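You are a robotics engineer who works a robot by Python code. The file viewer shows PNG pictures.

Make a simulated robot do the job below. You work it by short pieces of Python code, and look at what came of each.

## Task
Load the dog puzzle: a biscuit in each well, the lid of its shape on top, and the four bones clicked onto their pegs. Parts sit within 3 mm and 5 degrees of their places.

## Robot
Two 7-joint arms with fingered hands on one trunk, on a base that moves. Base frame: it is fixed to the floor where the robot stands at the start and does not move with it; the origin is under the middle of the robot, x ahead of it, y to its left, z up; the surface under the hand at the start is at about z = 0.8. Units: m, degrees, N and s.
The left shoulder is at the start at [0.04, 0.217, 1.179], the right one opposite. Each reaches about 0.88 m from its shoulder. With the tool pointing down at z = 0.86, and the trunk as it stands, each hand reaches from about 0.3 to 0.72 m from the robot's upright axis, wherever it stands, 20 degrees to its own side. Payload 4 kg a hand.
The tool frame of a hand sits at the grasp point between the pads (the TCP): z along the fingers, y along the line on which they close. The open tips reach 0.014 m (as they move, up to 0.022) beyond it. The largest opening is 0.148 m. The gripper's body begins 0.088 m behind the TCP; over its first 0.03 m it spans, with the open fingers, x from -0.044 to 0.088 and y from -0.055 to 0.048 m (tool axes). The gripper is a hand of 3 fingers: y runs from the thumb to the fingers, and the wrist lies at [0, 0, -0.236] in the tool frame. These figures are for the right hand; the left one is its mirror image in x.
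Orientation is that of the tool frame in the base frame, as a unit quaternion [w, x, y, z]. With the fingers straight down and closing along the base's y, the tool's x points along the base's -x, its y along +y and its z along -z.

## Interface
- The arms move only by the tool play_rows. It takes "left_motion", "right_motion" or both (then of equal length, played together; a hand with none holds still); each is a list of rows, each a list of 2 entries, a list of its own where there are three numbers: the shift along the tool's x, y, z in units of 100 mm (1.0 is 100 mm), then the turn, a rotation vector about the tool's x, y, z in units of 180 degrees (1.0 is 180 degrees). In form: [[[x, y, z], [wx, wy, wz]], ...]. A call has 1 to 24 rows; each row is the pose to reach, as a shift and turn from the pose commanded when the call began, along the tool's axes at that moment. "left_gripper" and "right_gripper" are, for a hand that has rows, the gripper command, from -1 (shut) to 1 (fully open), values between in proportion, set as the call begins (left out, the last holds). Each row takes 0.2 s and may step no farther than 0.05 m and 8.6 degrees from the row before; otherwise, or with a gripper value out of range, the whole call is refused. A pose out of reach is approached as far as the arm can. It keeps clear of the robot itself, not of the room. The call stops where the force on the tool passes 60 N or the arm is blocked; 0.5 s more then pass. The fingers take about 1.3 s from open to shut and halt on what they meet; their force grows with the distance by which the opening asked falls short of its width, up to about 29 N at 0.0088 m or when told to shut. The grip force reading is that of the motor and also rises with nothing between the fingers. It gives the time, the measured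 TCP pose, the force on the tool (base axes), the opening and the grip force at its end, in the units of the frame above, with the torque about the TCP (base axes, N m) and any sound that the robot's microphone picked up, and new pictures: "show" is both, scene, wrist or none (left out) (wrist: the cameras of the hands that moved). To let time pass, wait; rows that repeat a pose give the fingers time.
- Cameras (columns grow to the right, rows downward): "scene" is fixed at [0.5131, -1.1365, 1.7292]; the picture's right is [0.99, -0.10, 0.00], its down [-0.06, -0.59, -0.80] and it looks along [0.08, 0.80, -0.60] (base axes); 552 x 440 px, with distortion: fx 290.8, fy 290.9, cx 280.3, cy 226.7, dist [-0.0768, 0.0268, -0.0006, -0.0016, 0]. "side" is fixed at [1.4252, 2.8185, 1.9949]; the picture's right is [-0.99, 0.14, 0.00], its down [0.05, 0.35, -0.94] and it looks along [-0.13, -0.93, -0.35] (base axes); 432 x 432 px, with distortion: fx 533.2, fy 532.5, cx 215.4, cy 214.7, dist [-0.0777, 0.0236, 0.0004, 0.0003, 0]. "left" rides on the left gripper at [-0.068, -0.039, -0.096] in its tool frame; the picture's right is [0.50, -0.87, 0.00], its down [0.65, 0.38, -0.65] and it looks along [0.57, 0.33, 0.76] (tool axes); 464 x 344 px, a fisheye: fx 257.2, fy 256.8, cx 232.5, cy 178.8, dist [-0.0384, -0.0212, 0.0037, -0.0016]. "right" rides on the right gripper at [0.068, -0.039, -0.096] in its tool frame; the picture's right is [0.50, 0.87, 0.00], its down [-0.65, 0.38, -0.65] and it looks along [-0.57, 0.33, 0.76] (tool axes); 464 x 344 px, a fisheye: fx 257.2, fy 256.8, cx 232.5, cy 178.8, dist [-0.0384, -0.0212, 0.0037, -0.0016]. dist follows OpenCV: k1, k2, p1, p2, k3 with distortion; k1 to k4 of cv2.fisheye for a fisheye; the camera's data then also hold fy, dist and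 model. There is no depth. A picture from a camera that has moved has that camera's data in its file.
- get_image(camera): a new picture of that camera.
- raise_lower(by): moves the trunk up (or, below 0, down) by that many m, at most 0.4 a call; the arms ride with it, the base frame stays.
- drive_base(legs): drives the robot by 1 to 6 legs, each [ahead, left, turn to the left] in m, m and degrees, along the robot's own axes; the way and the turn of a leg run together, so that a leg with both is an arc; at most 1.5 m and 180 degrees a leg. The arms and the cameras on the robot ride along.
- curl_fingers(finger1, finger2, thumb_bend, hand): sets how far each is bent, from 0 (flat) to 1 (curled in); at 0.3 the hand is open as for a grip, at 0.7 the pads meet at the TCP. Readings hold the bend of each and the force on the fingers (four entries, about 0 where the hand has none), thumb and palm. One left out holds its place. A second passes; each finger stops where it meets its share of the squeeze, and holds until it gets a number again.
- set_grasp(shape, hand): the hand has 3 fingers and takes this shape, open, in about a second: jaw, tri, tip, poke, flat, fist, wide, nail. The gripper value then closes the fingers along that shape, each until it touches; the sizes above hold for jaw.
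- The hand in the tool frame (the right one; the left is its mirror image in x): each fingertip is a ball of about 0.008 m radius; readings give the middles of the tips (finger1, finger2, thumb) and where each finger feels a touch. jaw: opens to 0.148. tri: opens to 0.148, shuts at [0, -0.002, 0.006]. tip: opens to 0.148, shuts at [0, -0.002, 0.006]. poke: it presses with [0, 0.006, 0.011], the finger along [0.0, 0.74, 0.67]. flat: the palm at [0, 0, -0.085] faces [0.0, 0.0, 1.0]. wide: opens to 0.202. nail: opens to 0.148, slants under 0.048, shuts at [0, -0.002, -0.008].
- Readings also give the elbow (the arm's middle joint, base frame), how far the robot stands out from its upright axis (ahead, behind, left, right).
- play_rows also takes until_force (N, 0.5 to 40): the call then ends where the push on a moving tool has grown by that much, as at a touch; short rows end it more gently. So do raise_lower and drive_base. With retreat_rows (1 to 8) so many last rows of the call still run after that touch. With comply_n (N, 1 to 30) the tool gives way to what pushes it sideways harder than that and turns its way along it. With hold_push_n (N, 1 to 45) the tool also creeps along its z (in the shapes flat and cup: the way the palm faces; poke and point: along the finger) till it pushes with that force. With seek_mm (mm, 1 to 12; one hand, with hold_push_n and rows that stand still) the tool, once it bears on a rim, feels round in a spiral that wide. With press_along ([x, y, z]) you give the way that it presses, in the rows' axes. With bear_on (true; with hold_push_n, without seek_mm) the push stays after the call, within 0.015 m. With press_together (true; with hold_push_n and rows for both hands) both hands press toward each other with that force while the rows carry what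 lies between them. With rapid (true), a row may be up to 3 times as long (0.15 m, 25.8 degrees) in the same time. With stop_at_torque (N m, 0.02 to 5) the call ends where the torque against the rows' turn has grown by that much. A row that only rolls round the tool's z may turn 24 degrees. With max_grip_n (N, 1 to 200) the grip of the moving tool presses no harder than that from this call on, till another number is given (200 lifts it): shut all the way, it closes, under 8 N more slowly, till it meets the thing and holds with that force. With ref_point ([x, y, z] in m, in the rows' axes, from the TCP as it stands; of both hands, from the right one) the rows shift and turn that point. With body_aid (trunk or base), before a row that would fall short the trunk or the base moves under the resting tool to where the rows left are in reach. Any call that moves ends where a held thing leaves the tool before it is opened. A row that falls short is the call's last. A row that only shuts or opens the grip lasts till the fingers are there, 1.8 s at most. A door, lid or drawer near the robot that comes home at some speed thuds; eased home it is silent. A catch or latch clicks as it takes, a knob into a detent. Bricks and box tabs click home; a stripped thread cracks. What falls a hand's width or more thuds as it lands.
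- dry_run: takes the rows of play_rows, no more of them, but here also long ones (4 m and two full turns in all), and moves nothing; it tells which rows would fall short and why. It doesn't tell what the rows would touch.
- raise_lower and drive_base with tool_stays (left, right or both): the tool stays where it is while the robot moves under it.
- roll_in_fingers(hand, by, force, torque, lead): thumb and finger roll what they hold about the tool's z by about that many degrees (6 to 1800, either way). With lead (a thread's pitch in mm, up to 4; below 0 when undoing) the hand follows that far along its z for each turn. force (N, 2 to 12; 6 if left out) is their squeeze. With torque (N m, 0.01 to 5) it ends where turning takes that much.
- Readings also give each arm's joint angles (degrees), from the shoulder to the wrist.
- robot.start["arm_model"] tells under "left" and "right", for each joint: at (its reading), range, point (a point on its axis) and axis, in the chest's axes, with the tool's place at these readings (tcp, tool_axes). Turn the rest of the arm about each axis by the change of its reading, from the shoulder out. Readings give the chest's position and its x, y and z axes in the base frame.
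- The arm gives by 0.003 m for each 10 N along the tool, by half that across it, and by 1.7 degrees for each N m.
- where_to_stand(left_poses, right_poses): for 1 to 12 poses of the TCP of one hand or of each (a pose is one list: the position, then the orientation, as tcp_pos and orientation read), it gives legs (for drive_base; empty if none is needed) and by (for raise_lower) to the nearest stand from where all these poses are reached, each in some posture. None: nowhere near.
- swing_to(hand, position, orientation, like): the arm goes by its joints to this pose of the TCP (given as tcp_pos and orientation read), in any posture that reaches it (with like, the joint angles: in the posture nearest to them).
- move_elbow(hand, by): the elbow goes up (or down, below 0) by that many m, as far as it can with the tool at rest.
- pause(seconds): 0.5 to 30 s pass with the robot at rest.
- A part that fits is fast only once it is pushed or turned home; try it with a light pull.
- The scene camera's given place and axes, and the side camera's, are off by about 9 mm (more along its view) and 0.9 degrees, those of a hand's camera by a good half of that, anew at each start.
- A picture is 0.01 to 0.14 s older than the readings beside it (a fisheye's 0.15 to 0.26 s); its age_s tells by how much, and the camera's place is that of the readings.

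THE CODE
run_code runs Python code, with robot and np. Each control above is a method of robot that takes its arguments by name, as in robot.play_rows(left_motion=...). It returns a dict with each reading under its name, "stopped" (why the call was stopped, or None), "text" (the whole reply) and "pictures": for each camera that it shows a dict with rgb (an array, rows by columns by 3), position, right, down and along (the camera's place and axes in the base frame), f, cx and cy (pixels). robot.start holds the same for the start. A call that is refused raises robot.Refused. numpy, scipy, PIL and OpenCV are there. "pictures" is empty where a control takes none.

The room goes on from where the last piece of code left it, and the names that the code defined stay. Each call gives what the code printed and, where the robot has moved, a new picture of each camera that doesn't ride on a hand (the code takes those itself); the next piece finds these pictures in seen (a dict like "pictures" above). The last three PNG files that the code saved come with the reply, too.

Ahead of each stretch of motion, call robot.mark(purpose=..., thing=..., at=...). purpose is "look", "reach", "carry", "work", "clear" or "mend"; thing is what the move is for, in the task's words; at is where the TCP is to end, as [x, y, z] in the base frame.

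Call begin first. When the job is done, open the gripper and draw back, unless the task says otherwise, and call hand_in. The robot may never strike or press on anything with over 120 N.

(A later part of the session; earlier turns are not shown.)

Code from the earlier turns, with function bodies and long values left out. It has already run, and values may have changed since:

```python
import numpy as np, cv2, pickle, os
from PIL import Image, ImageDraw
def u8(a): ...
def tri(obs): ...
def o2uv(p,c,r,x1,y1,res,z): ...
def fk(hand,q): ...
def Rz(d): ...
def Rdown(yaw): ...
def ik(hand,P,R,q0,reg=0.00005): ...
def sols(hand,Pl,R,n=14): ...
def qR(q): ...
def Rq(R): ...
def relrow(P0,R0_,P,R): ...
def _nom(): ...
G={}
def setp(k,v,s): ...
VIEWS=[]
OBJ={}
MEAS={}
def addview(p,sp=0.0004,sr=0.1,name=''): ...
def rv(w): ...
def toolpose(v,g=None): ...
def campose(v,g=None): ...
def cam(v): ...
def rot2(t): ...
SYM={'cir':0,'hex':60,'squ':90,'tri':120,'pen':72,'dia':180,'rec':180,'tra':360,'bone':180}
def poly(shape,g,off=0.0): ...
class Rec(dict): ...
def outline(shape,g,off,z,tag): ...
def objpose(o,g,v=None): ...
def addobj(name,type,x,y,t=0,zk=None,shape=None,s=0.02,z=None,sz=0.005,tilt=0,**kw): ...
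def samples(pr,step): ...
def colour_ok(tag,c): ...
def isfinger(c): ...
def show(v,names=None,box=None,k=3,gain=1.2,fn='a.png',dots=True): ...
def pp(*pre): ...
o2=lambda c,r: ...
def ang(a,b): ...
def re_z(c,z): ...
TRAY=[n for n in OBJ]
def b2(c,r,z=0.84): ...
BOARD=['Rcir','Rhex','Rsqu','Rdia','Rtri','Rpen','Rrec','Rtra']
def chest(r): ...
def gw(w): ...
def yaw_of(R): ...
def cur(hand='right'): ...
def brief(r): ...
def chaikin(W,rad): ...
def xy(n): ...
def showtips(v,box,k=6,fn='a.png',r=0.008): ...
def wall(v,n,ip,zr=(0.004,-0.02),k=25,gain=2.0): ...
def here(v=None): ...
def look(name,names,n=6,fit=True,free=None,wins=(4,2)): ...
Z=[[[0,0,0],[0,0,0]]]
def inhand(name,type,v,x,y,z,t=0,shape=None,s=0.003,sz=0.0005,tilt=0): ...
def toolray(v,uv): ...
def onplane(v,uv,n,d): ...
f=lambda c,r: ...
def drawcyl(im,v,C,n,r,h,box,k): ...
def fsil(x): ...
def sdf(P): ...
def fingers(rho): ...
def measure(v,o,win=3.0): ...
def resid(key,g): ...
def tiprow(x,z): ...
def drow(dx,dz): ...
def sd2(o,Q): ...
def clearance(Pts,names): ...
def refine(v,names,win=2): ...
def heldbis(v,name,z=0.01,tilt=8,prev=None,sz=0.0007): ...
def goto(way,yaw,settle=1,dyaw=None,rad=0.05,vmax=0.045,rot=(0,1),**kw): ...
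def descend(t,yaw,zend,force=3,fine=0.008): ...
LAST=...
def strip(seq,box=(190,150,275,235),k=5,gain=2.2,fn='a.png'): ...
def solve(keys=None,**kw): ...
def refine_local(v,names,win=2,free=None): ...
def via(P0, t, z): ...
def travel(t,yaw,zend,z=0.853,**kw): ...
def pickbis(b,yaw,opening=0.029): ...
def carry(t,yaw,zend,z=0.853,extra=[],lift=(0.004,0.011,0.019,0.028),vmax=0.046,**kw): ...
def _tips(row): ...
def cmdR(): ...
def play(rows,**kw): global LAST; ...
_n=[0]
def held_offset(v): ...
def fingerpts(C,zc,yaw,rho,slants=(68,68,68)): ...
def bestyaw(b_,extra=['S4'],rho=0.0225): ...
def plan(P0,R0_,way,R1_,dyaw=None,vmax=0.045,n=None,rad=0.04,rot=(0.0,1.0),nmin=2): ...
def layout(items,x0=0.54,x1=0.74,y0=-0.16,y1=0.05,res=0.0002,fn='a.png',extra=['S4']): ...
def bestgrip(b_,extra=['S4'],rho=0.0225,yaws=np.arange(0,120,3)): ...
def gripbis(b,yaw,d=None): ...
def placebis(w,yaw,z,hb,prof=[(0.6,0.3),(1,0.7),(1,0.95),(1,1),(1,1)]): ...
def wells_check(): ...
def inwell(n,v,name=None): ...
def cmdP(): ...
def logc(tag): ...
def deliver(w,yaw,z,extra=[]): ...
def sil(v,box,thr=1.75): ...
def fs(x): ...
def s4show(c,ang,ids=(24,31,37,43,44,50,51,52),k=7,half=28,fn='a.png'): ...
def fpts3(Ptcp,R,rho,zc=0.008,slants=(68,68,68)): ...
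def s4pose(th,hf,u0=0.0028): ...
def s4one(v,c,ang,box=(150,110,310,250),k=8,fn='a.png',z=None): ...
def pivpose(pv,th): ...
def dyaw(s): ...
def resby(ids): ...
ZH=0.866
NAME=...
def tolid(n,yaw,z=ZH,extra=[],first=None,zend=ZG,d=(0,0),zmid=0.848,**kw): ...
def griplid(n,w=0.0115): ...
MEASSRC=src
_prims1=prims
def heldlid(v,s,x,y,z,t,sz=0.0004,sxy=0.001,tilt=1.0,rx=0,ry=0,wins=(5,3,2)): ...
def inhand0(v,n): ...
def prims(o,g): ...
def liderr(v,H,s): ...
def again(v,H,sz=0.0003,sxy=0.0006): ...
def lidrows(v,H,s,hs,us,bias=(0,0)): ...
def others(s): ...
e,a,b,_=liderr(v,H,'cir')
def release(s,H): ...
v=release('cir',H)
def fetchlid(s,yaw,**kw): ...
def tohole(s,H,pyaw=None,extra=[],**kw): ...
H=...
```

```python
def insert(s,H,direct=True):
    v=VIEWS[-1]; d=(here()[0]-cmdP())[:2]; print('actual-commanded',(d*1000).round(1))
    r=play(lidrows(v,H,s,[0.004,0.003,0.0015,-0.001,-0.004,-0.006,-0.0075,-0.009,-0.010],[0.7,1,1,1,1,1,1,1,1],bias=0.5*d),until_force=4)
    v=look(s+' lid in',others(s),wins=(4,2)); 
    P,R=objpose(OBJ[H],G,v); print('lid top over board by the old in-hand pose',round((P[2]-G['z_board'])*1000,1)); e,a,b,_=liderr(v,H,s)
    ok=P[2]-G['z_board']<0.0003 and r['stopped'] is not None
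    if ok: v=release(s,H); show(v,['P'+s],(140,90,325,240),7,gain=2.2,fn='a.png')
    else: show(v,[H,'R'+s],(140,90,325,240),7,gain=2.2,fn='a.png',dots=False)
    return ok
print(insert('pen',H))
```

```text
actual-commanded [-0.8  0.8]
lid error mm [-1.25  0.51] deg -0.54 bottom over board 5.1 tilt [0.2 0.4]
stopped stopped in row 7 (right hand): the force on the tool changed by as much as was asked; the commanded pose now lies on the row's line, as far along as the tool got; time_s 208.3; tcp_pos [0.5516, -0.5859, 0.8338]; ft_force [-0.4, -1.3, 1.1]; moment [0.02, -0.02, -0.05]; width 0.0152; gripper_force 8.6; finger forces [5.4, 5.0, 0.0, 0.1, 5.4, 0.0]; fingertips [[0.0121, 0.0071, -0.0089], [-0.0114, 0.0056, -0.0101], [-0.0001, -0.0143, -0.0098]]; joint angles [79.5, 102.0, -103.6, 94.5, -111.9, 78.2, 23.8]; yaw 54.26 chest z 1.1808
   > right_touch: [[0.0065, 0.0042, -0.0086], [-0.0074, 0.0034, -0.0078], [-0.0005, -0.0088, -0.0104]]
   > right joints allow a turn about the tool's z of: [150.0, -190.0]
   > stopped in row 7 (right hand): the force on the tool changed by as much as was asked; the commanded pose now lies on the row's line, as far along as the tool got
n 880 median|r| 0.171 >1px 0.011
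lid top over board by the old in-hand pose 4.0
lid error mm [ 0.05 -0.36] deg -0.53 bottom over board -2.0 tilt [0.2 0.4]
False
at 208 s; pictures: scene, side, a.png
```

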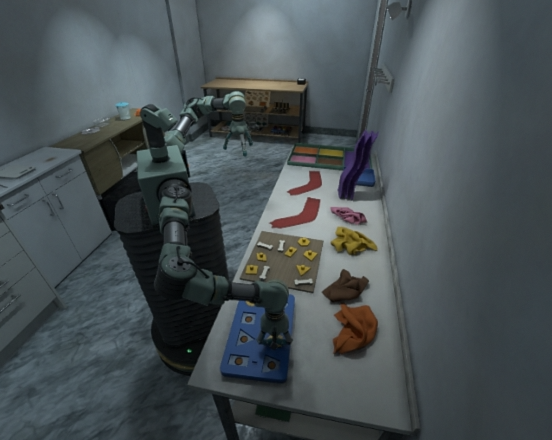

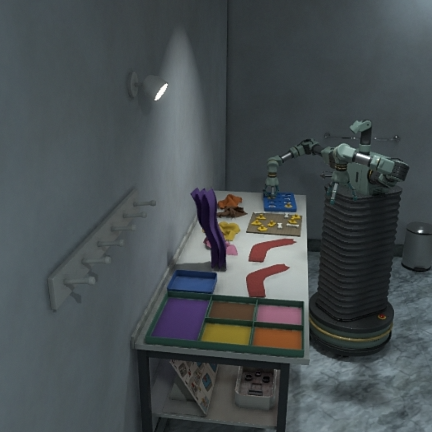

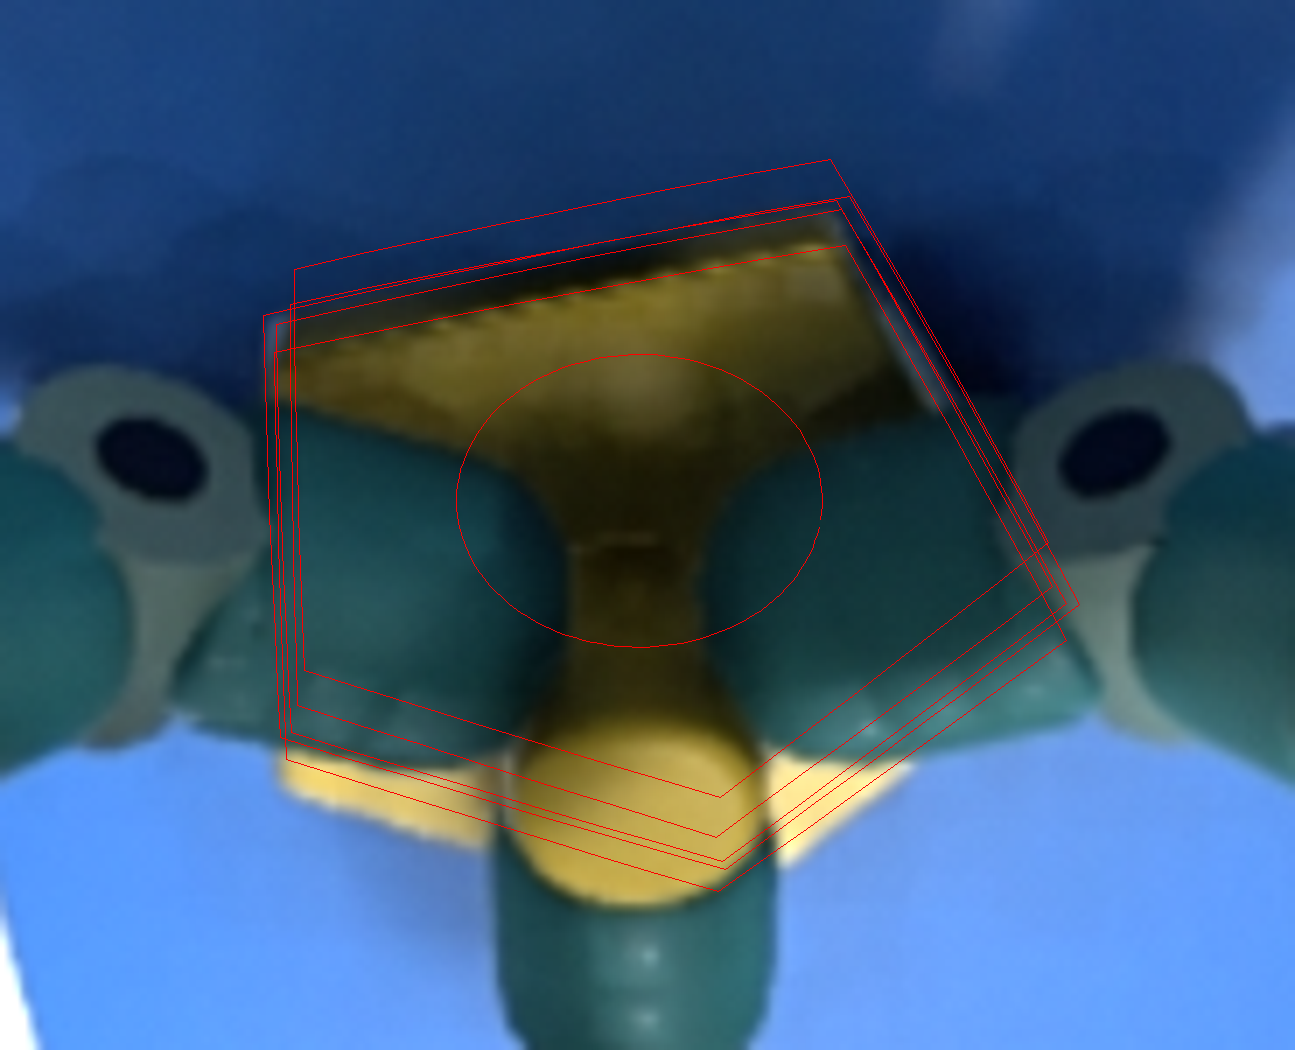

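```python
v=VIEWS[-1]; g=lambda k:G[H+'.'+k]
H2=heldlid(v,'pen',g('x'),g('y'),g('z'),np.degrees(g('t')),sz=0.001,sxy=0.0012,tilt=6,wins=(6,4,3,2))
OBJ[H2]['skip']=(); liderr(v,H2,'pen')
def corners(v,H,s):
    P,R=objpose(OBJ[H],G,v); V=poly(s,G); W=np.c_[V,np.full(len(V),-0.007)]@R.T+P
    Pr,Rr_=objpose(OBJ['R'+s],G); q=(W-Pr)@Rr_; Vr=poly(s,G,G['clr_'+s]); E=np.roll(Vr,-1,0)-Vr; N=np.stack([E[:,1],-E[:,0]],1); N/=np.linalg.norm(N,axis=1)[:,None]
    for w_,qq in zip(W,q): print('corner dir',round(np.degrees(np.arctan2(*(w_-Pr)[1::-1]))),'bottom z',round(qq[2]*1000,1),'outside wall by',round(((qq[:2]-Vr)*N).sum(1).max()*1000,2))
corners(v,H2,'pen')
show(v,[H2],(140,90,325,240),7,gain=2.6,fn='a.png'); show(v,[],(140,90,325,240),7,gain=3.2,fn='b.png');  show(v,None,None,3,gain=1.5,fn='c.png')
```

```text
n 81 median|r| 0.167 >1px 0.0
Hpen22.x=3.00(0.71)  Hpen22.y=-0.56(0.42)  Hpen22.t=-171.76(0.97)  Hpen22.z=0.61(0.74)  Hpen22.rx=0.18(1.45)  Hpen22.ry=2.74(0.99)  
lid error mm [1.65 1.78] deg 2.01 bottom over board -0.8 tilt [-2.3  1.9]
corner dir -116 bottom z -0.2 outside wall by -1.5
corner dir -41 bottom z -1.6 outside wall by 1.31
corner dir 28 bottom z -3.3 outside wall by 2.35
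corner dir 95 bottom z -2.9 outside wall by 1.11
corner dir 167 bottom z -1.0 outside wall by -0.98
at 208 s; pictures: a.png, b.png, c.png
```

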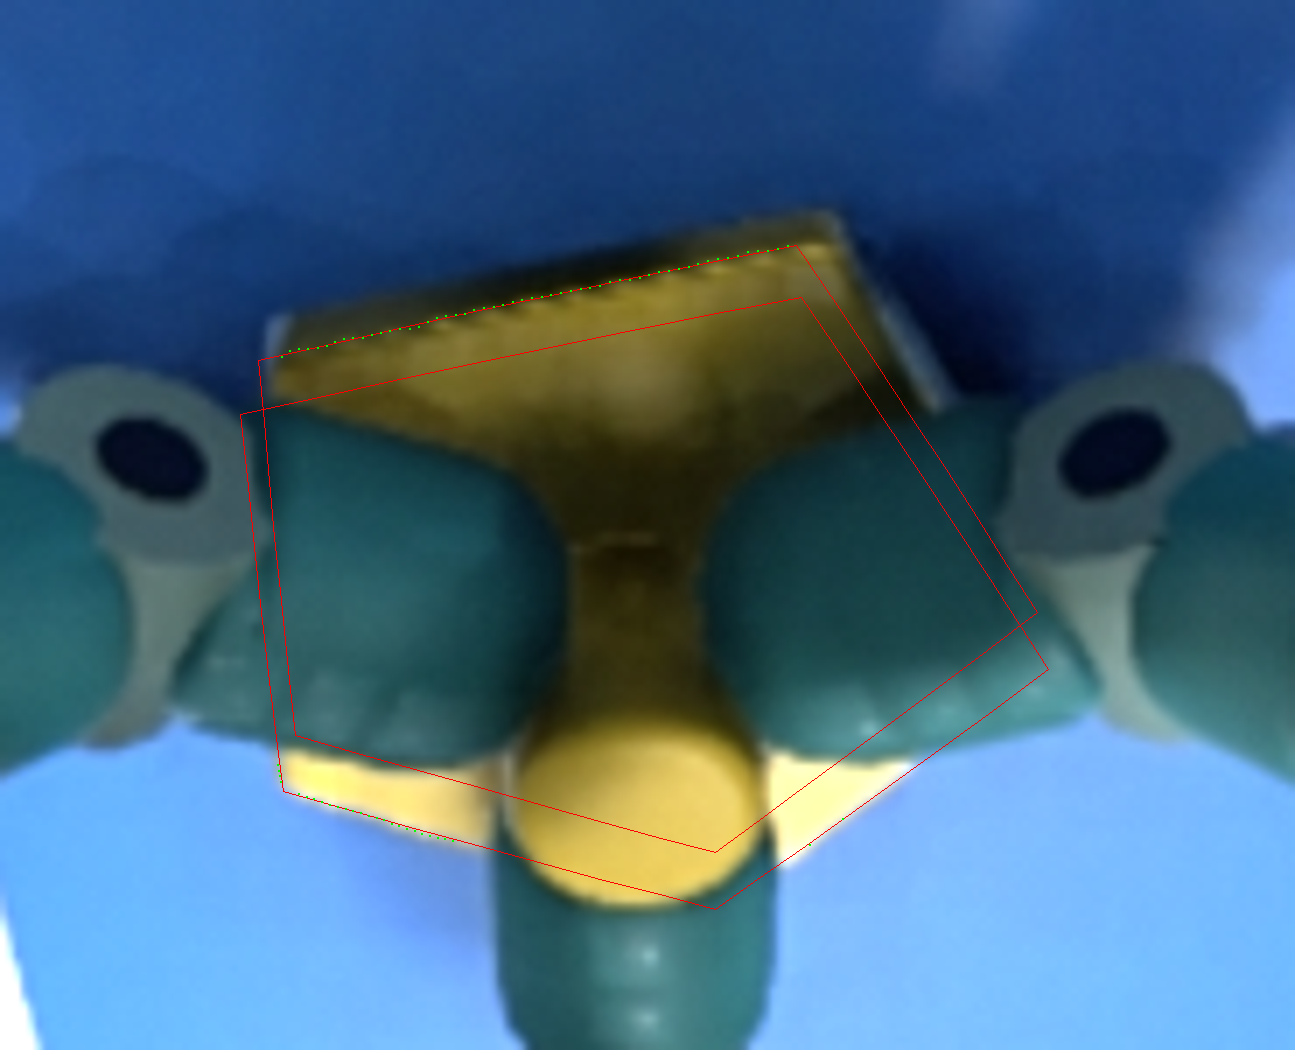

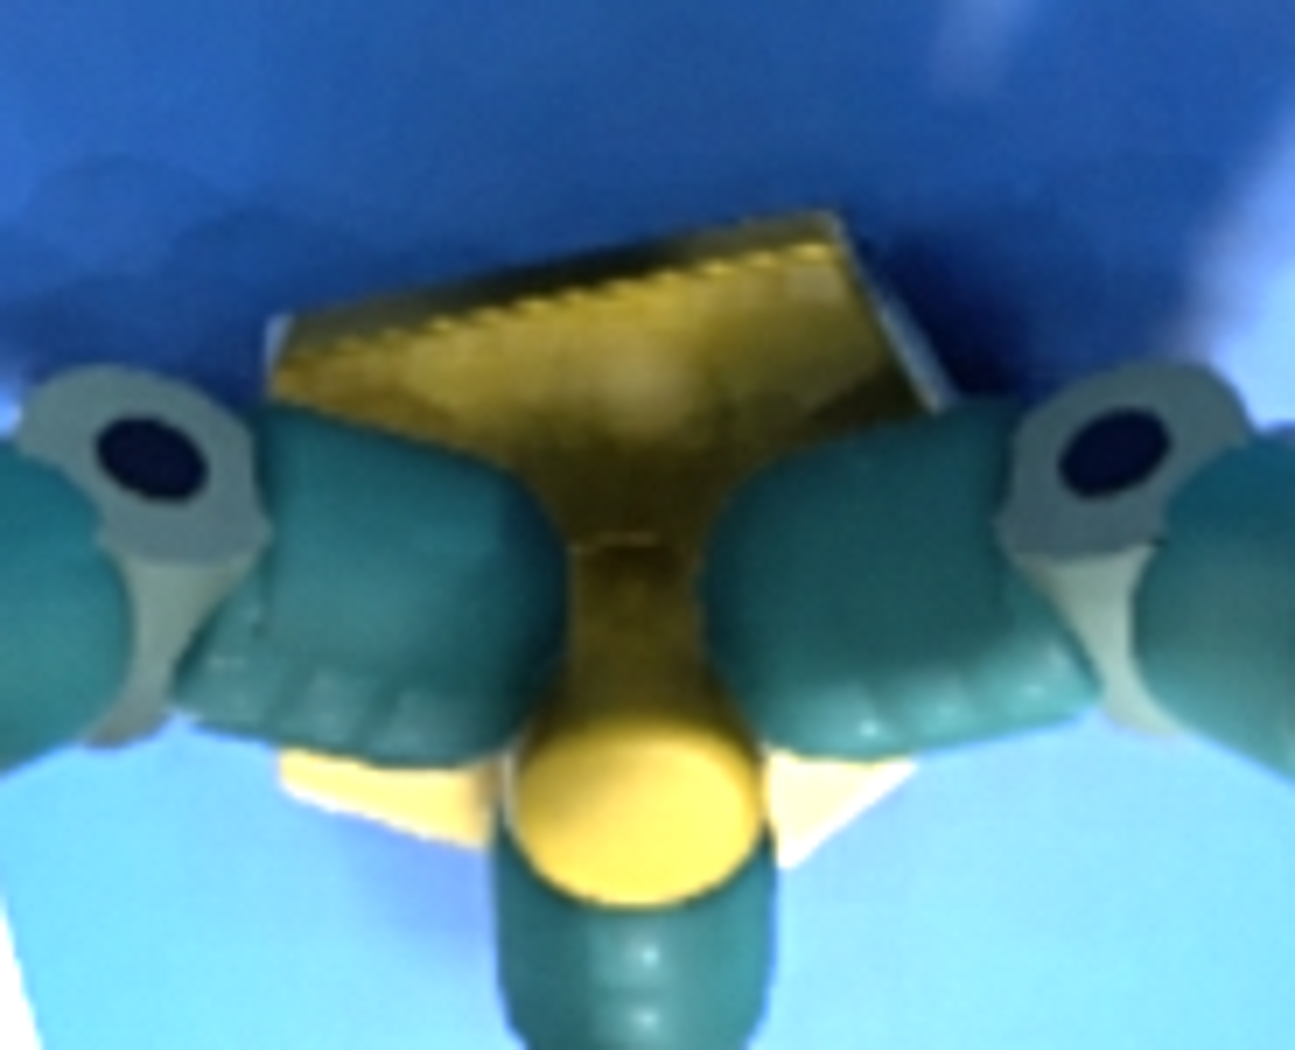

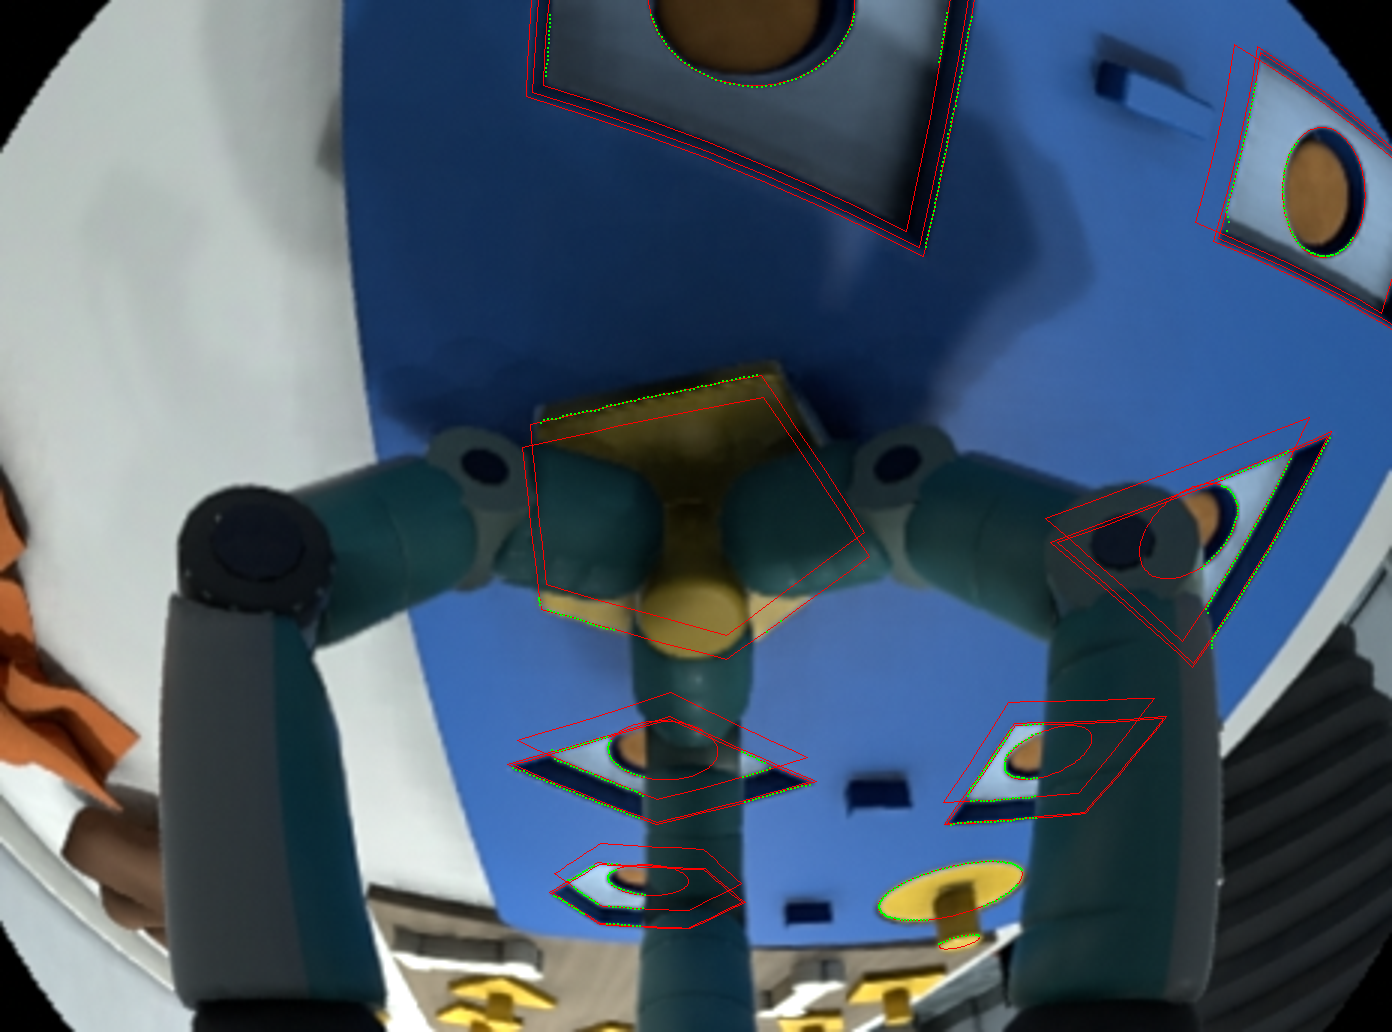

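```python
src=MEASSRC
src=src.replace("    Po,Ro=objpose(o,G,v);","    if 'ltop' not in v['CH']: v['CH']['ltop']=v['CH']['lid']*1.5; v['CH']['kfar']=img@np.array([1.0,0,-0.5])\n    Po,Ro=objpose(o,G,v);")
src=src.replace("        if tag=='lfar': ok&=facing<0.0\n","        if tag=='lfar': ok&=facing<0.0\n        if tag=='ltop': ok&=(facing>0)&(wallpx>3.0)\n        if tag=='kfar': ok&=facing<-0.05\n")
src=src.replace("if tag in('lid','lfar','lnear'):","if tag in('lid','lfar','lnear','ltop'):")
src=src.replace("if tag in('lfar','lnear') else colour_ok(tag,ci)","if tag in('lfar','lnear') else ((ci[:,0]>1.5*ci[:,2])&(ci[:,1]>0.55*ci[:,0])&(ci[:,0]>18)&((co[:,0]<1.2*co[:,2]+4)|(tag=='ltop'))) if tag in('ltop','kfar') else colour_ok(tag,ci)")
src=src.replace("&cok&~isfinger(co)&~isfinger(ci)","&cok&(~isfinger(co)|(tag=='kfar'))&~isfinger(ci)")
src=src.replace("(b>(2.0 if tag=='peg' else 3.5))","(b>(2.0 if tag in('peg','lnear','lfar','ltop') else 3.5))")
MEASSRC2=src; exec(src)
setp('kf_r',0.0078,0.0005); setp('kf_h',0.0196,0.0005)
def prims(o,g):
    if o['type']=='hlid':
        s=o['shape']
        return outline(s,g,g['hl_off'],0,'lfar')+outline(s,g,g['hl_off'],-g['lid_h'],'lnear')+outline(s,g,0,0,'ltop')+[('arc',(np.zeros(2),g['kf_r'],0,2*np.pi),g['kf_h'],'kfar')]
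    return _prims1(o,g)
byname={vv['name']:vv for vv in VIEWS}
ks=[]; ims=[]
for vn,n in (('Lcir at','Lcir'),('Lpen at','Lpen'),('cir lid released','Pcir')):
    vv=byname[vn]; nm='C'+n; o=addobj(nm,'hlid',*xy(n),np.degrees(G[n+'.t']),None,shape=OBJ[n]['shape'],s=0.0002,z=G[OBJ[n]['zk']],sz=0.0002 if n[0]=='L' else 0.0005,skip=('lnear',)); ks.append((vv['id'],nm))
for win in (3,2):
    for i,nm in ks: measure(VIEWS[i],OBJ[nm],win)
    solve(ks,free=lambda u:u.startswith('CL') or u.startswith('CP') or u in('kf_r','kf_h','hl_off'))
pp('kf_','hl_off','CL','CP') if False else [pp(x) for x in('kf_','hl_off','CL','CP')]
Image.fromarray(np.hstack([np.array(show(VIEWS[i],[nm],(170,100,295,235),4,gain=2.2,fn=None)) for i,nm in ks])).save('a.png')
```

```text
n 388 median|r| 0.214 >1px 0.013
n 392 median|r| 0.212 >1px 0.01
kf_r=7.56(0.18)  kf_h=20.06(0.21)  
hl_off=0.29(0.07)  
CLcir.x=628.45(0.06)  CLcir.y=-191.81(0.09)  CLcir.t=0.00(0.06)  CLcir.z=817.41(0.13)  CLpen.x=594.81(0.08)  CLpen.y=-256.40(0.10)  CLpen.t=-101.74(0.23)  CLpen.z=817.47(0.14)  
CPcir.x=480.08(0.05)  CPcir.y=-402.93(0.10)  CPcir.t=0.00(0.06)  CPcir.z=827.65(0.15)
at 208 s; pictures: a.png
```

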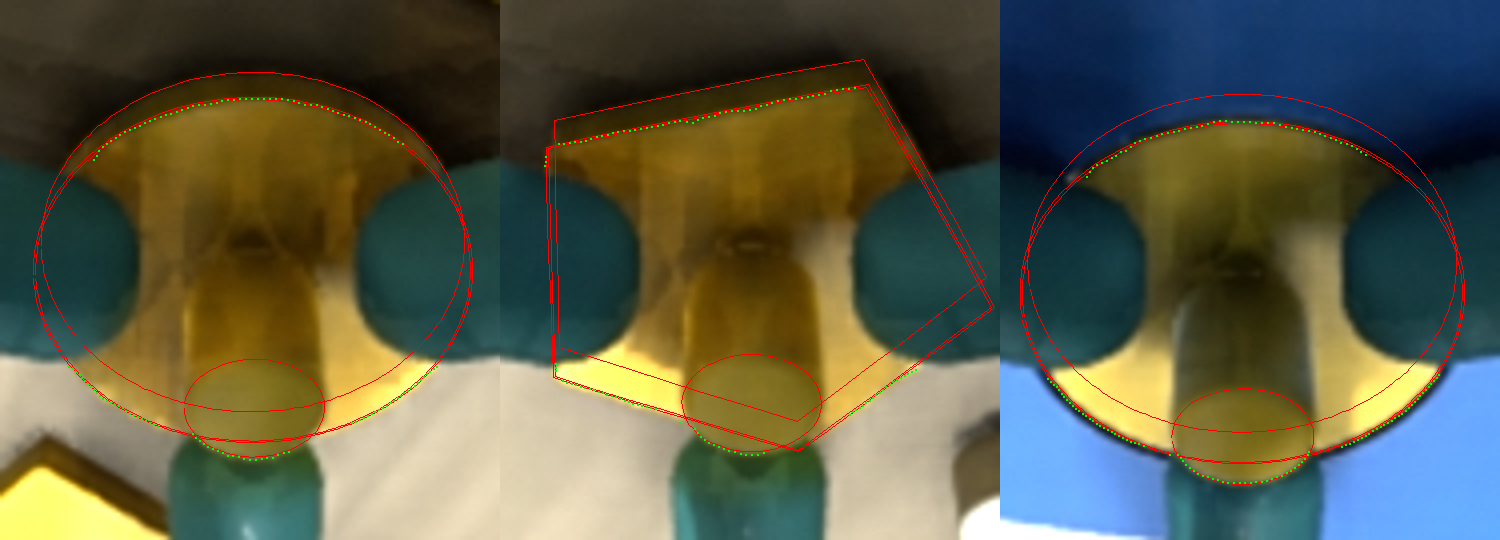

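```python
for i,nm in ks: MEAS.pop((i,nm))
def heldlid(v,s,x,y,z,t,sz=0.0004,sxy=0.001,tilt=1.0,rx=0,ry=0,wins=(5,3,2),skip=(),free=()):
    _n[0]+=1; nm='H%s%d'%(s,_n[0]); o=inhand(nm,'hlid',v,x,y,z,t,shape=s,s=sxy,sz=sz,tilt=tilt); o['skip']=skip
    setp(nm+'.rx',rx,np.radians(tilt)); setp(nm+'.ry',ry,np.radians(tilt))
    for win in wins:
        k=measure(v,o,win)
        if k: solve([(v['id'],nm)],free=lambda u:u.startswith(nm+'.') or u in free,verbose=(win==wins[-1]))
    pp(nm+'.'); return nm
for k in [k for k in MEAS if k[1][0]=='H']: MEAS.pop(k)
ims=[]
va=byname['cir lid hover']; Hc=heldlid(va,'cir',0.0005,0,-0.001,0,sz=0.001,tilt=2,wins=(3,2),free=('lid_h',)); pp('lid_h'); liderr(va,Hc,'cir')
vg=byname['Lpen grip']; Hg=heldlid(vg,'pen',0.0003,-0.0004,-0.0008,-173.7,sz=0.001,tilt=2,wins=(3,2),skip=('lnear',))
vh=byname['pen lid hover']; Hh=heldlid(vh,'pen',0.0002,-0.0005,-0.0008,-174,sz=0.001,tilt=2,wins=(3,2),free=('lid_h',)); pp('lid_h'); liderr(vh,Hh,'pen')
v=VIEWS[-1]; H2=heldlid(v,'pen',0.001,-0.0005,0.0005,-174,sz=0.0015,sxy=0.0015,tilt=6,wins=(5,4,3,2),skip=('lnear',),ry=-0.04,rx=-0.01); liderr(v,H2,'pen'); corners(v,H2,'pen')
Image.fromarray(np.hstack([np.array(show(a_,[nm],(170,100,295,235),4,gain=2.6,fn=None)) for a_,nm in ((vg,Hg),(vh,Hh),(v,H2))])).save('a.png')
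```

```text
n 188 median|r| 0.154 >1px 0.005
Hcir23.x=0.07(0.13)  Hcir23.y=-0.33(0.08)  Hcir23.t=0.00(0.06)  Hcir23.z=-0.72(0.16)  Hcir23.rx=0.65(0.21)  Hcir23.ry=0.56(0.22)  
lid_h=4.96(0.13)  
lid error mm [ 0.12 -0.63] deg 0.0 bottom over board 7.0 tilt [-0.2  1.1]
n 128 median|r| 0.139 >1px 0.008
Hpen24.x=0.01(0.14)  Hpen24.y=-0.73(0.09)  Hpen24.t=-173.82(0.29)  Hpen24.z=-0.07(0.16)  Hpen24.rx=0.21(0.23)  Hpen24.ry=0.38(0.21)  
n 163 median|r| 0.122 >1px 0.025
Hpen25.x=-0.22(0.14)  Hpen25.y=-0.99(0.09)  Hpen25.t=-174.09(0.25)  Hpen25.z=-0.31(0.16)  Hpen25.rx=0.71(0.24)  Hpen25.ry=0.37(0.25)  
lid_h=4.91(0.13)  
lid error mm [-1.09  0.01] deg -0.34 bottom over board 5.4 tilt [-0.2  1. ]
n 116 median|r| 0.157 >1px 0.052
Hpen26.x=0.25(0.14)  Hpen26.y=-0.44(0.11)  Hpen26.t=-173.82(0.29)  Hpen26.z=0.44(0.17)  Hpen26.rx=2.37(0.50)  Hpen26.ry=-4.05(0.21)  
lid error mm [0.18 0.33] deg -0.14 bottom over board -1.0 tilt [ 4.4 -0.3]
corner dir -120 bottom z -4.1 outside wall by -0.88
corner dir -47 bottom z -3.6 outside wall by -0.47
corner dir 25 bottom z -0.8 outside wall by -0.15
corner dir 96 bottom z 0.4 outside wall by -0.15
corner dir 168 bottom z -1.6 outside wall by -0.35
at 208 s; pictures: a.png
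```

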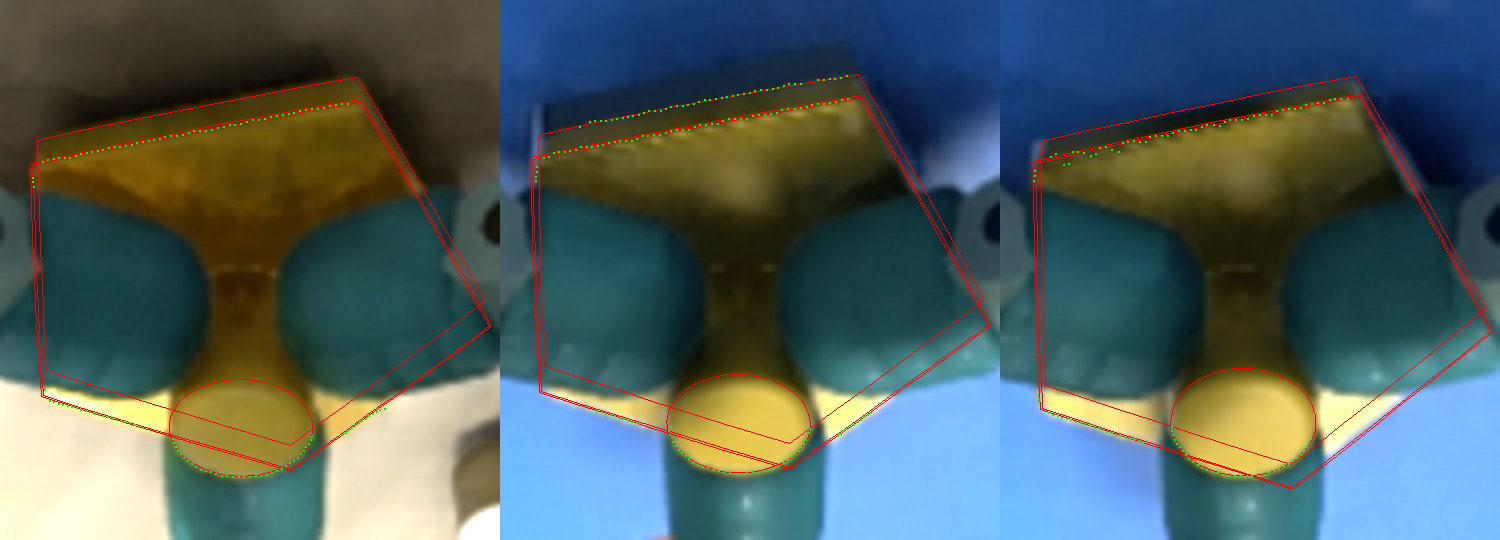

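```python
P0,Rr=here(); u=np.array([np.cos(np.radians(-110)),np.sin(np.radians(-110)),0]); print(P0,cmdP())
robot.mark(purpose='work',thing='pentagon lid',at=[float(P0[0]),float(P0[1]),0.828])
rows=[relrow(P0,Rr,P0+u*a/1000+[0,0,-b/1000],Rr) for a,b in [(0.9,0),(1.4,0.3),(1.4,1.0),(1.3,2.2),(1.0,3.5),(0.7,4.7),(0.5,5.8),(0.5,6.8)]]
r=play(rows,until_force=6)
v=look('pen lid in2',others('pen'),wins=(4,2)); print(here()[0])
H2=heldlid(v,'pen',0.0002,-0.0005,0.0005,-174,sz=0.0015,sxy=0.0015,tilt=4,wins=(5,4,3,2),skip=('lnear',)); liderr(v,H2,'pen'); corners(v,H2,'pen')
show(v,[H2],(140,90,325,240),7,gain=2.6,fn='a.png')
```

```text
[ 0.55217484 -0.58509106  0.8326785 ] [ 0.55233651 -0.58420564  0.83306652]
stopped None; time_s 210.2; tcp_pos [0.5525, -0.5843, 0.8281]; ft_force [-1.0, -1.7, 3.7]; moment [-0.03, 0.02, -0.03]; width 0.0152; gripper_force 10.4; finger forces [8.0, 6.1, 0.1, 0.1, 7.7, 0.1]; fingertips [[0.011, 0.0061, -0.0092], [-0.0114, 0.0056, -0.0101], [-0.0001, -0.0143, -0.0098]]; joint angles [79.3, 101.5, -104.4, 94.1, -111.4, 76.8, 24.4]; yaw 54.26 chest z 1.18
   > right_touch: [[0.006, 0.0031, -0.0084], [-0.0067, 0.0035, -0.0094], [-0.0009, -0.0079, -0.0078]]
   > right joints allow a turn about the tool's z of: [150.0, -190.0]
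n 894 median|r| 0.172 >1px 0.006
[ 0.55270755 -0.58465809  0.82789595]
n 123 median|r| 0.122 >1px 0.073
Hpen27.x=0.46(0.15)  Hpen27.y=-0.52(0.09)  Hpen27.t=-173.20(0.33)  Hpen27.z=0.21(0.16)  Hpen27.rx=0.54(0.22)  Hpen27.ry=-0.49(0.21)  
lid error mm [0.84 0.46] deg 0.64 bottom over board -6.0 tilt [0.4 0.3]
corner dir -118 bottom z -7.1 outside wall by -0.7
corner dir -45 bottom z -7.2 outside wall by 0.39
corner dir 25 bottom z -7.0 outside wall by 0.48
corner dir 95 bottom z -6.8 outside wall by 0.08
corner dir 168 bottom z -6.8 outside wall by -0.95
at 210 s; pictures: scene, side, a.png
```

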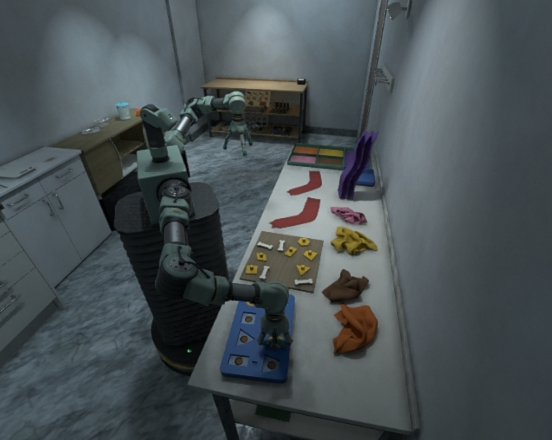

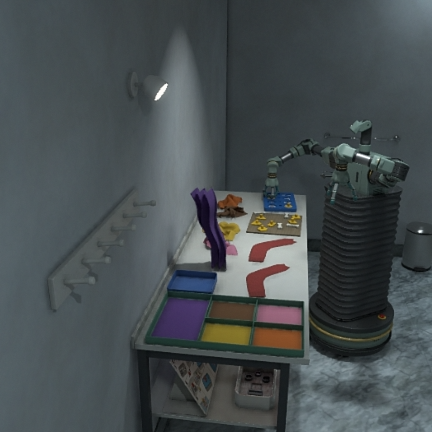

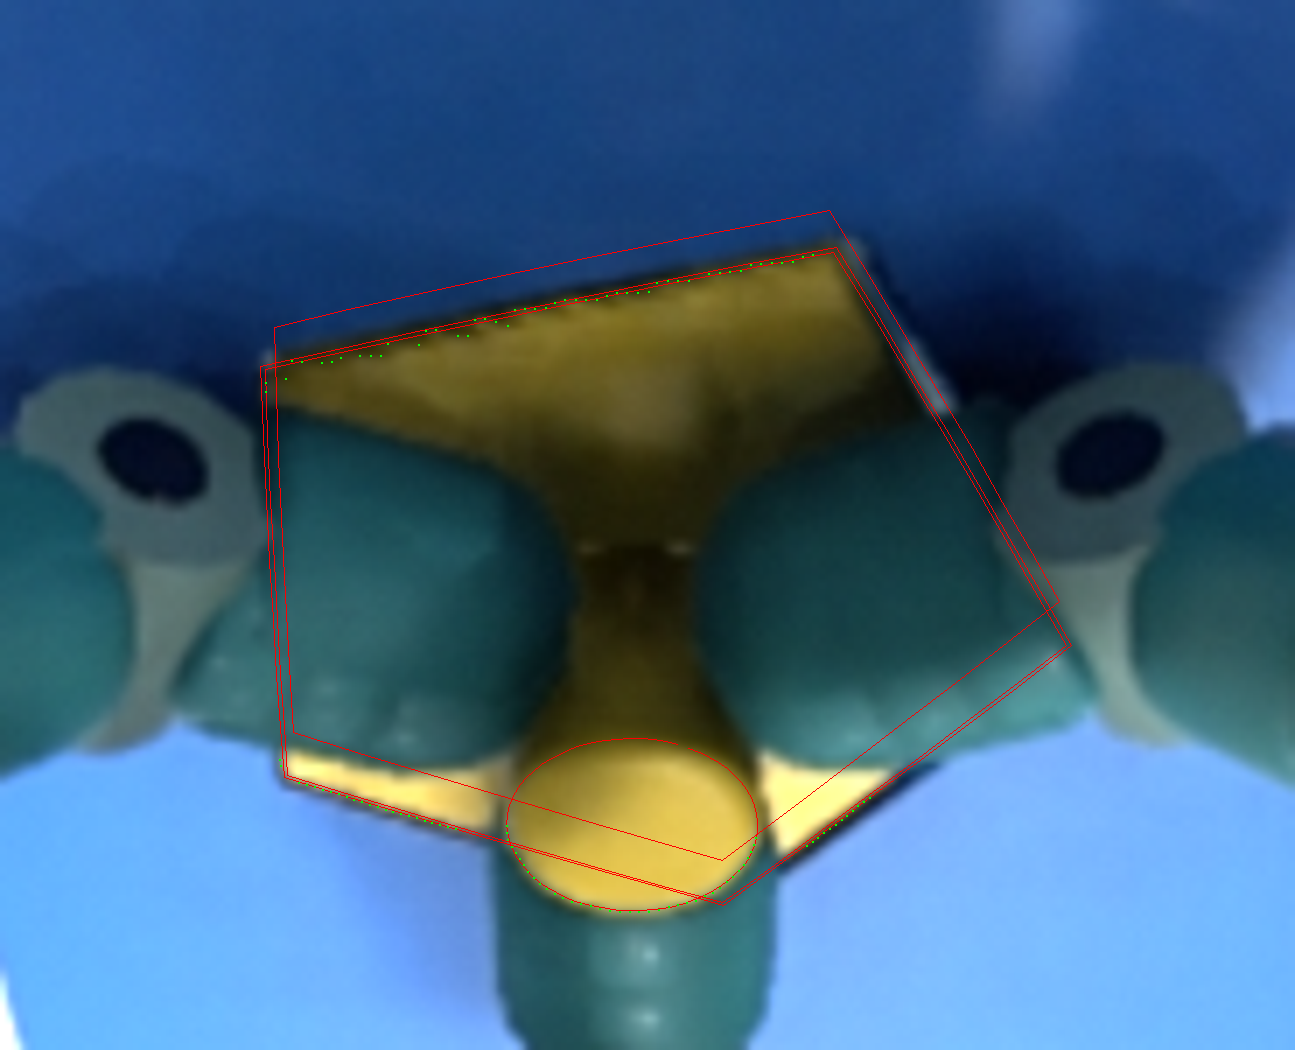

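```python
v=release('pen',H2); show(v,['Ppen'],(140,90,325,240),7,gain=2.2,fn='b.png')
def fetchlid(s,yaw,**kw):
    n='L'+s; r=tolid(n,yaw,**kw)
    if r['stopped']: return None
    v=look(n+' at',TRAY,wins=(6,4,2)); refine_local(v,TRAY); print(here()[0],xy(n),np.degrees(G[n+'.t']).round(1))
    if np.linalg.norm(here()[0][:2]-xy(n))>0.004: print('far off'); return None
    v=griplid(n,w=0.012); q,t0=inhand0(v,n)
    if min(np.array(LAST['right_finger forces'])[[0,1,4]])<2: print('weak grip'); return None
    return heldlid(v,s,0.0001,-0.0005,q[2]+0.0018,t0,sz=0.0008,sxy=0.0006,tilt=1.5,wins=(4,2),skip=('lnear',))
def again(v,H,sz=0.0004,sxy=0.0006,tilt=1.0,skip=(),wins=(3,2)):
    g=lambda k:G[H+'.'+k]
    return heldlid(v,OBJ[H]['shape'],g('x'),g('y'),g('z'),np.degrees(g('t')),sz=sz,sxy=sxy,rx=g('rx')*0.7,ry=g('ry')*0.7,wins=wins,tilt=tilt,skip=skip)
# which way would each lid show to the hand camera?
for s in ['tri','hex','dia','rec','tra','squ']:
    V=poly(s,G); a=(np.degrees(np.arctan2(V[:,1],V[:,0])+G['L'+s+'.t'])-210)%360; print(s,'corner towards camera at pick yaw',np.sort(a).round(),'turn',round(dyaw(s)))
```

```text
stopped None; time_s 211.9; tcp_pos [0.5528, -0.584, 0.8279]; ft_force [0.1, 0.0, -0.4]; moment [0.0, 0.02, -0.01]; width 0.028; gripper_force 0.0; finger forces [0.0, 0.0, 0.0, 0.0, 0.0, 0.0]; fingertips [[0.0192, 0.0109, -0.0081], [-0.019, 0.0123, -0.0082], [-0.0001, -0.0219, -0.0078]]; joint angles [79.2, 101.5, -104.3, 94.1, -111.4, 76.8, 24.4]; yaw 54.26 chest z 1.18
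   > left_mean force: [0.06, -0.08, 0.02]
   > right_mean force: [-0.03, 0.12, 0.26]
   > right joints allow a turn about the tool's z of: [150.0, -190.0]
n 824 median|r| 0.176 >1px 0.021
Ppen offset mm [0.8 0.2] deg 0.4 top over board -0.2
tri corner towards camera at pick yaw [ 41. 161. 281.] turn -23
hex corner towards camera at pick yaw [ 27.  87. 147. 207. 267. 327.] turn -9
dia corner towards camera at pick yaw [  9.  99. 189. 279.] turn 40
rec corner towards camera at pick yaw [ 50. 173. 230. 353.] turn -63
tra corner towards camera at pick yaw [ 61. 161. 261. 321.] turn -153
squ corner towards camera at pick yaw [  7.  97. 187. 277.] turn -4
at 212 s; pictures: scene, side, b.png
```

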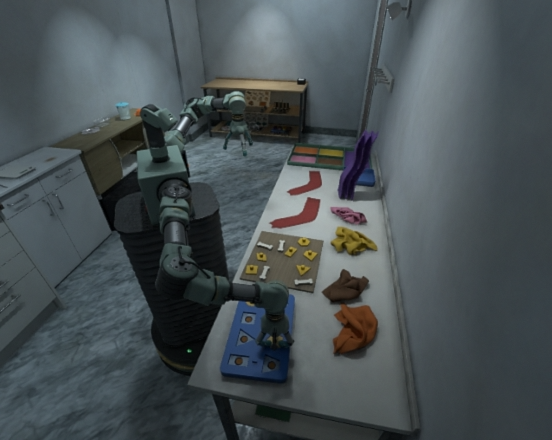

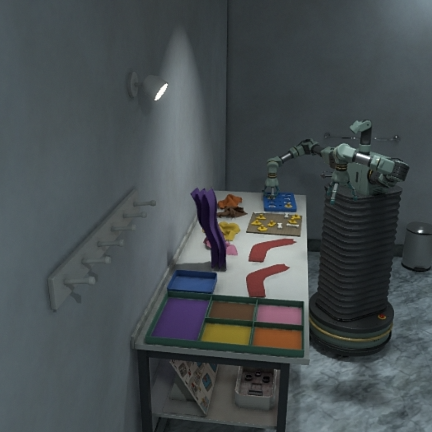

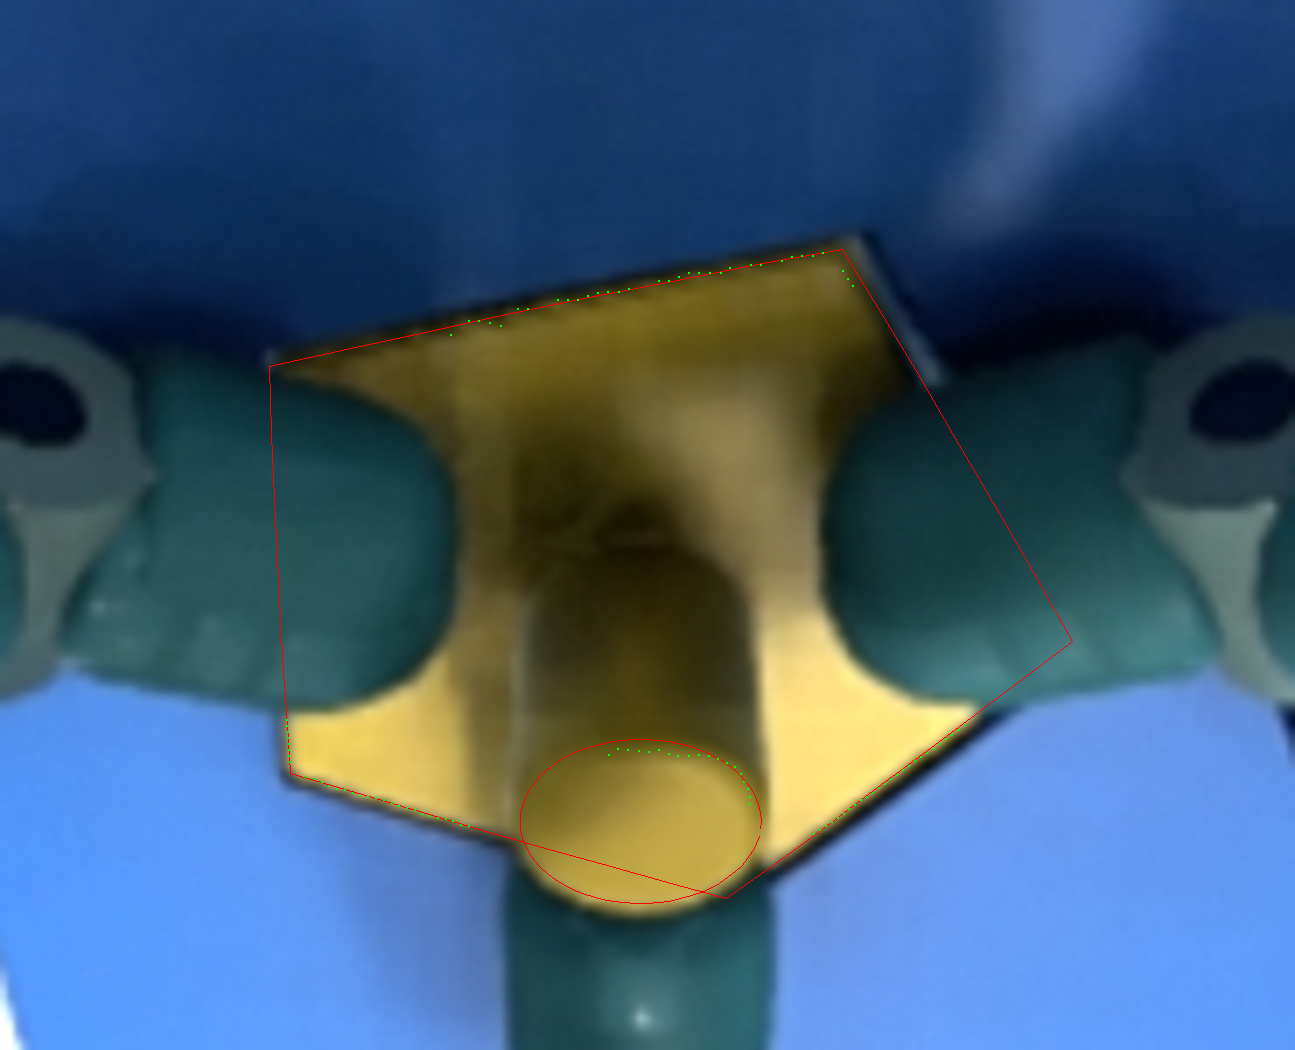

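```python
def tohole(s,H,pyaw=None,extra=[],hover=0.007,**kw):
    y0=yaw_of(here()[1]); g=lambda k:G[H+'.'+k]
    m=SYM[s]; want=y0+dyaw(s) if pyaw is None else pyaw
    pyaw=want+(np.degrees(G['R'+s+'.t']-g('t'))-want+m/2)%m-m/2
    t=xy('R'+s)-rot2(np.radians(pyaw))@np.array([g('x'),g('y')]); print('place yaw',round(pyaw,1))
    robot.mark(purpose='carry',thing=NAME['L'+s],at=[float(t[0]),float(t[1]),0.828])
    r=carry(t,pyaw,G['z_board']+hover+0.006-g('z'),z=ZH,extra=extra,dyaw=pyaw-y0,**kw)
    if r['stopped']: return None
    v=look(s+' lid hover',others(s),wins=(6,4,2)); logc('hover')
    H=again(v,H,sz=0.0006,wins=(4,3,2)); liderr(v,H,s)
    show(v,[H,'R'+s],(130,70,335,240),6,gain=2.2,fn='a.png'); return H
H=fetchlid('tri',46); print(H)
if H: H=tohole('tri',H)
```

```text
ends [[-6.0, -14.0, 866.0], [-0.0, -0.0, 855.0], [0.0, -0.0, 848.0], [0.0, -0.0, 840.0], [0.0, -0.0, 830.0], [0.0, -0.0, 823.0], [0.0, -0.0, 820.0], [0.0, -0.0, 820.0]] starts [[0.0, 0.0, 832.0], [0.0, 0.0, 841.0], [0.0, 0.0, 848.0], [4.0, 9.0, 864.0], [17.0, 40.0, 866.0], [35.0, 82.0, 866.0]] 19
stopped None; time_s 216.7; tcp_pos [0.6991, -0.2424, 0.818]; ft_force [-0.6, 0.0, -0.1]; moment [0.0, 0.0, -0.02]; width 0.029; gripper_force 0.1; finger forces [0.1, 0.0, 0.0, 0.0, 0.0, 0.1]; fingertips [[0.0192, 0.0109, -0.0081], [-0.0196, 0.0105, -0.0083], [0.0001, -0.0235, -0.0083]]; joint angles [75.6, 57.9, -92.2, 95.4, -126.3, 90.8, 73.5]; yaw 46.26 chest z 1.1805
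   > right joints allow a turn about the tool's z of: [120.0, -250.0]
n 764 median|r| 0.153 >1px 0.026
[ 0.69945685 -0.24246787  0.81759625] [ 0.70043504 -0.24279412] 11.2
correction mm [ 0.4 -0.2  2.1]
stopped None; time_s 218.1; tcp_pos [0.6991, -0.2425, 0.8179]; ft_force [0.9, -0.7, 0.2]; moment [-0.04, -0.01, 0.02]; width 0.0142; gripper_force 11.3; finger forces [9.9, 10.0, 0.0, 0.1, 10.5, 0.0]; fingertips [[0.0115, 0.007, -0.01], [-0.0118, 0.007, -0.01], [0.0002, -0.0143, -0.0087]]; joint angles [75.6, 57.9, -92.2, 95.4, -126.3, 90.8, 73.5]; yaw 46.26 chest z 1.1805
   > left_mean force: [0.11, 0.48, -0.01]
   > right_mean force: [0.04, -0.02, -0.15]
   > right_touch: [[0.006, 0.0034, -0.0071], [-0.0083, 0.003, -0.0076], [-0.0005, -0.0078, -0.0083]]
   > right joints allow a turn about the tool's z of: [120.0, -250.0]
n 598 median|r| 0.137 >1px 0.008
[ 0.69843148 -0.24324009  0.81706995]
n 144 median|r| 0.176 >1px 0.028
Htri28.x=-1.79(0.31)  Htri28.y=-2.53(0.16)  Htri28.t=-36.57(0.35)  Htri28.z=4.49(0.28)  Htri28.rx=1.35(0.32)  Htri28.ry=0.24(0.27)  
Htri28
place yaw 25.0
stopped None; time_s 222.1; tcp_pos [0.4484, -0.5608, 0.8372]; ft_force [-0.1, 0.5, -0.2]; moment [0.03, -0.03, -0.01]; width 0.0141; gripper_force 7.6; finger forces [4.4, 4.6, 0.1, 0.0, 5.1, 0.0]; fingertips [[0.0112, 0.0063, -0.0098], [-0.0125, 0.0067, -0.0083], [0.0002, -0.0143, -0.0087]]; joint angles [79.1, 116.8, -107.1, 114.7, -117.9, 74.9, 60.6]; yaw 24.96 chest z 1.1832
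   > right_touch: [[0.0057, 0.0042, -0.0088], [-0.0085, 0.003, -0.0086], [0.0001, -0.0095, -0.0096]]
   > right joints allow a turn about the tool's z of: [150.0, -240.0]
n 1107 median|r| 0.171 >1px 0.005
hover actual - commanded mm [-0.  -0.5  1.4] reading - commanded [-0.4 -0.4 -1.2]
n 125 median|r| 0.128 >1px 0.048
Htri29.x=-1.05(0.27)  Htri29.y=-2.70(0.26)  Htri29.t=-40.55(0.52)  Htri29.z=3.33(0.28)  Htri29.rx=-0.77(0.46)  Htri29.ry=-0.66(0.28)  
lid error mm [ 1.88 -0.35] deg -3.91 bottom over board 9.0 tilt [-0.3 -0.8]
at 222 s; pictures: scene, side, a.png
```

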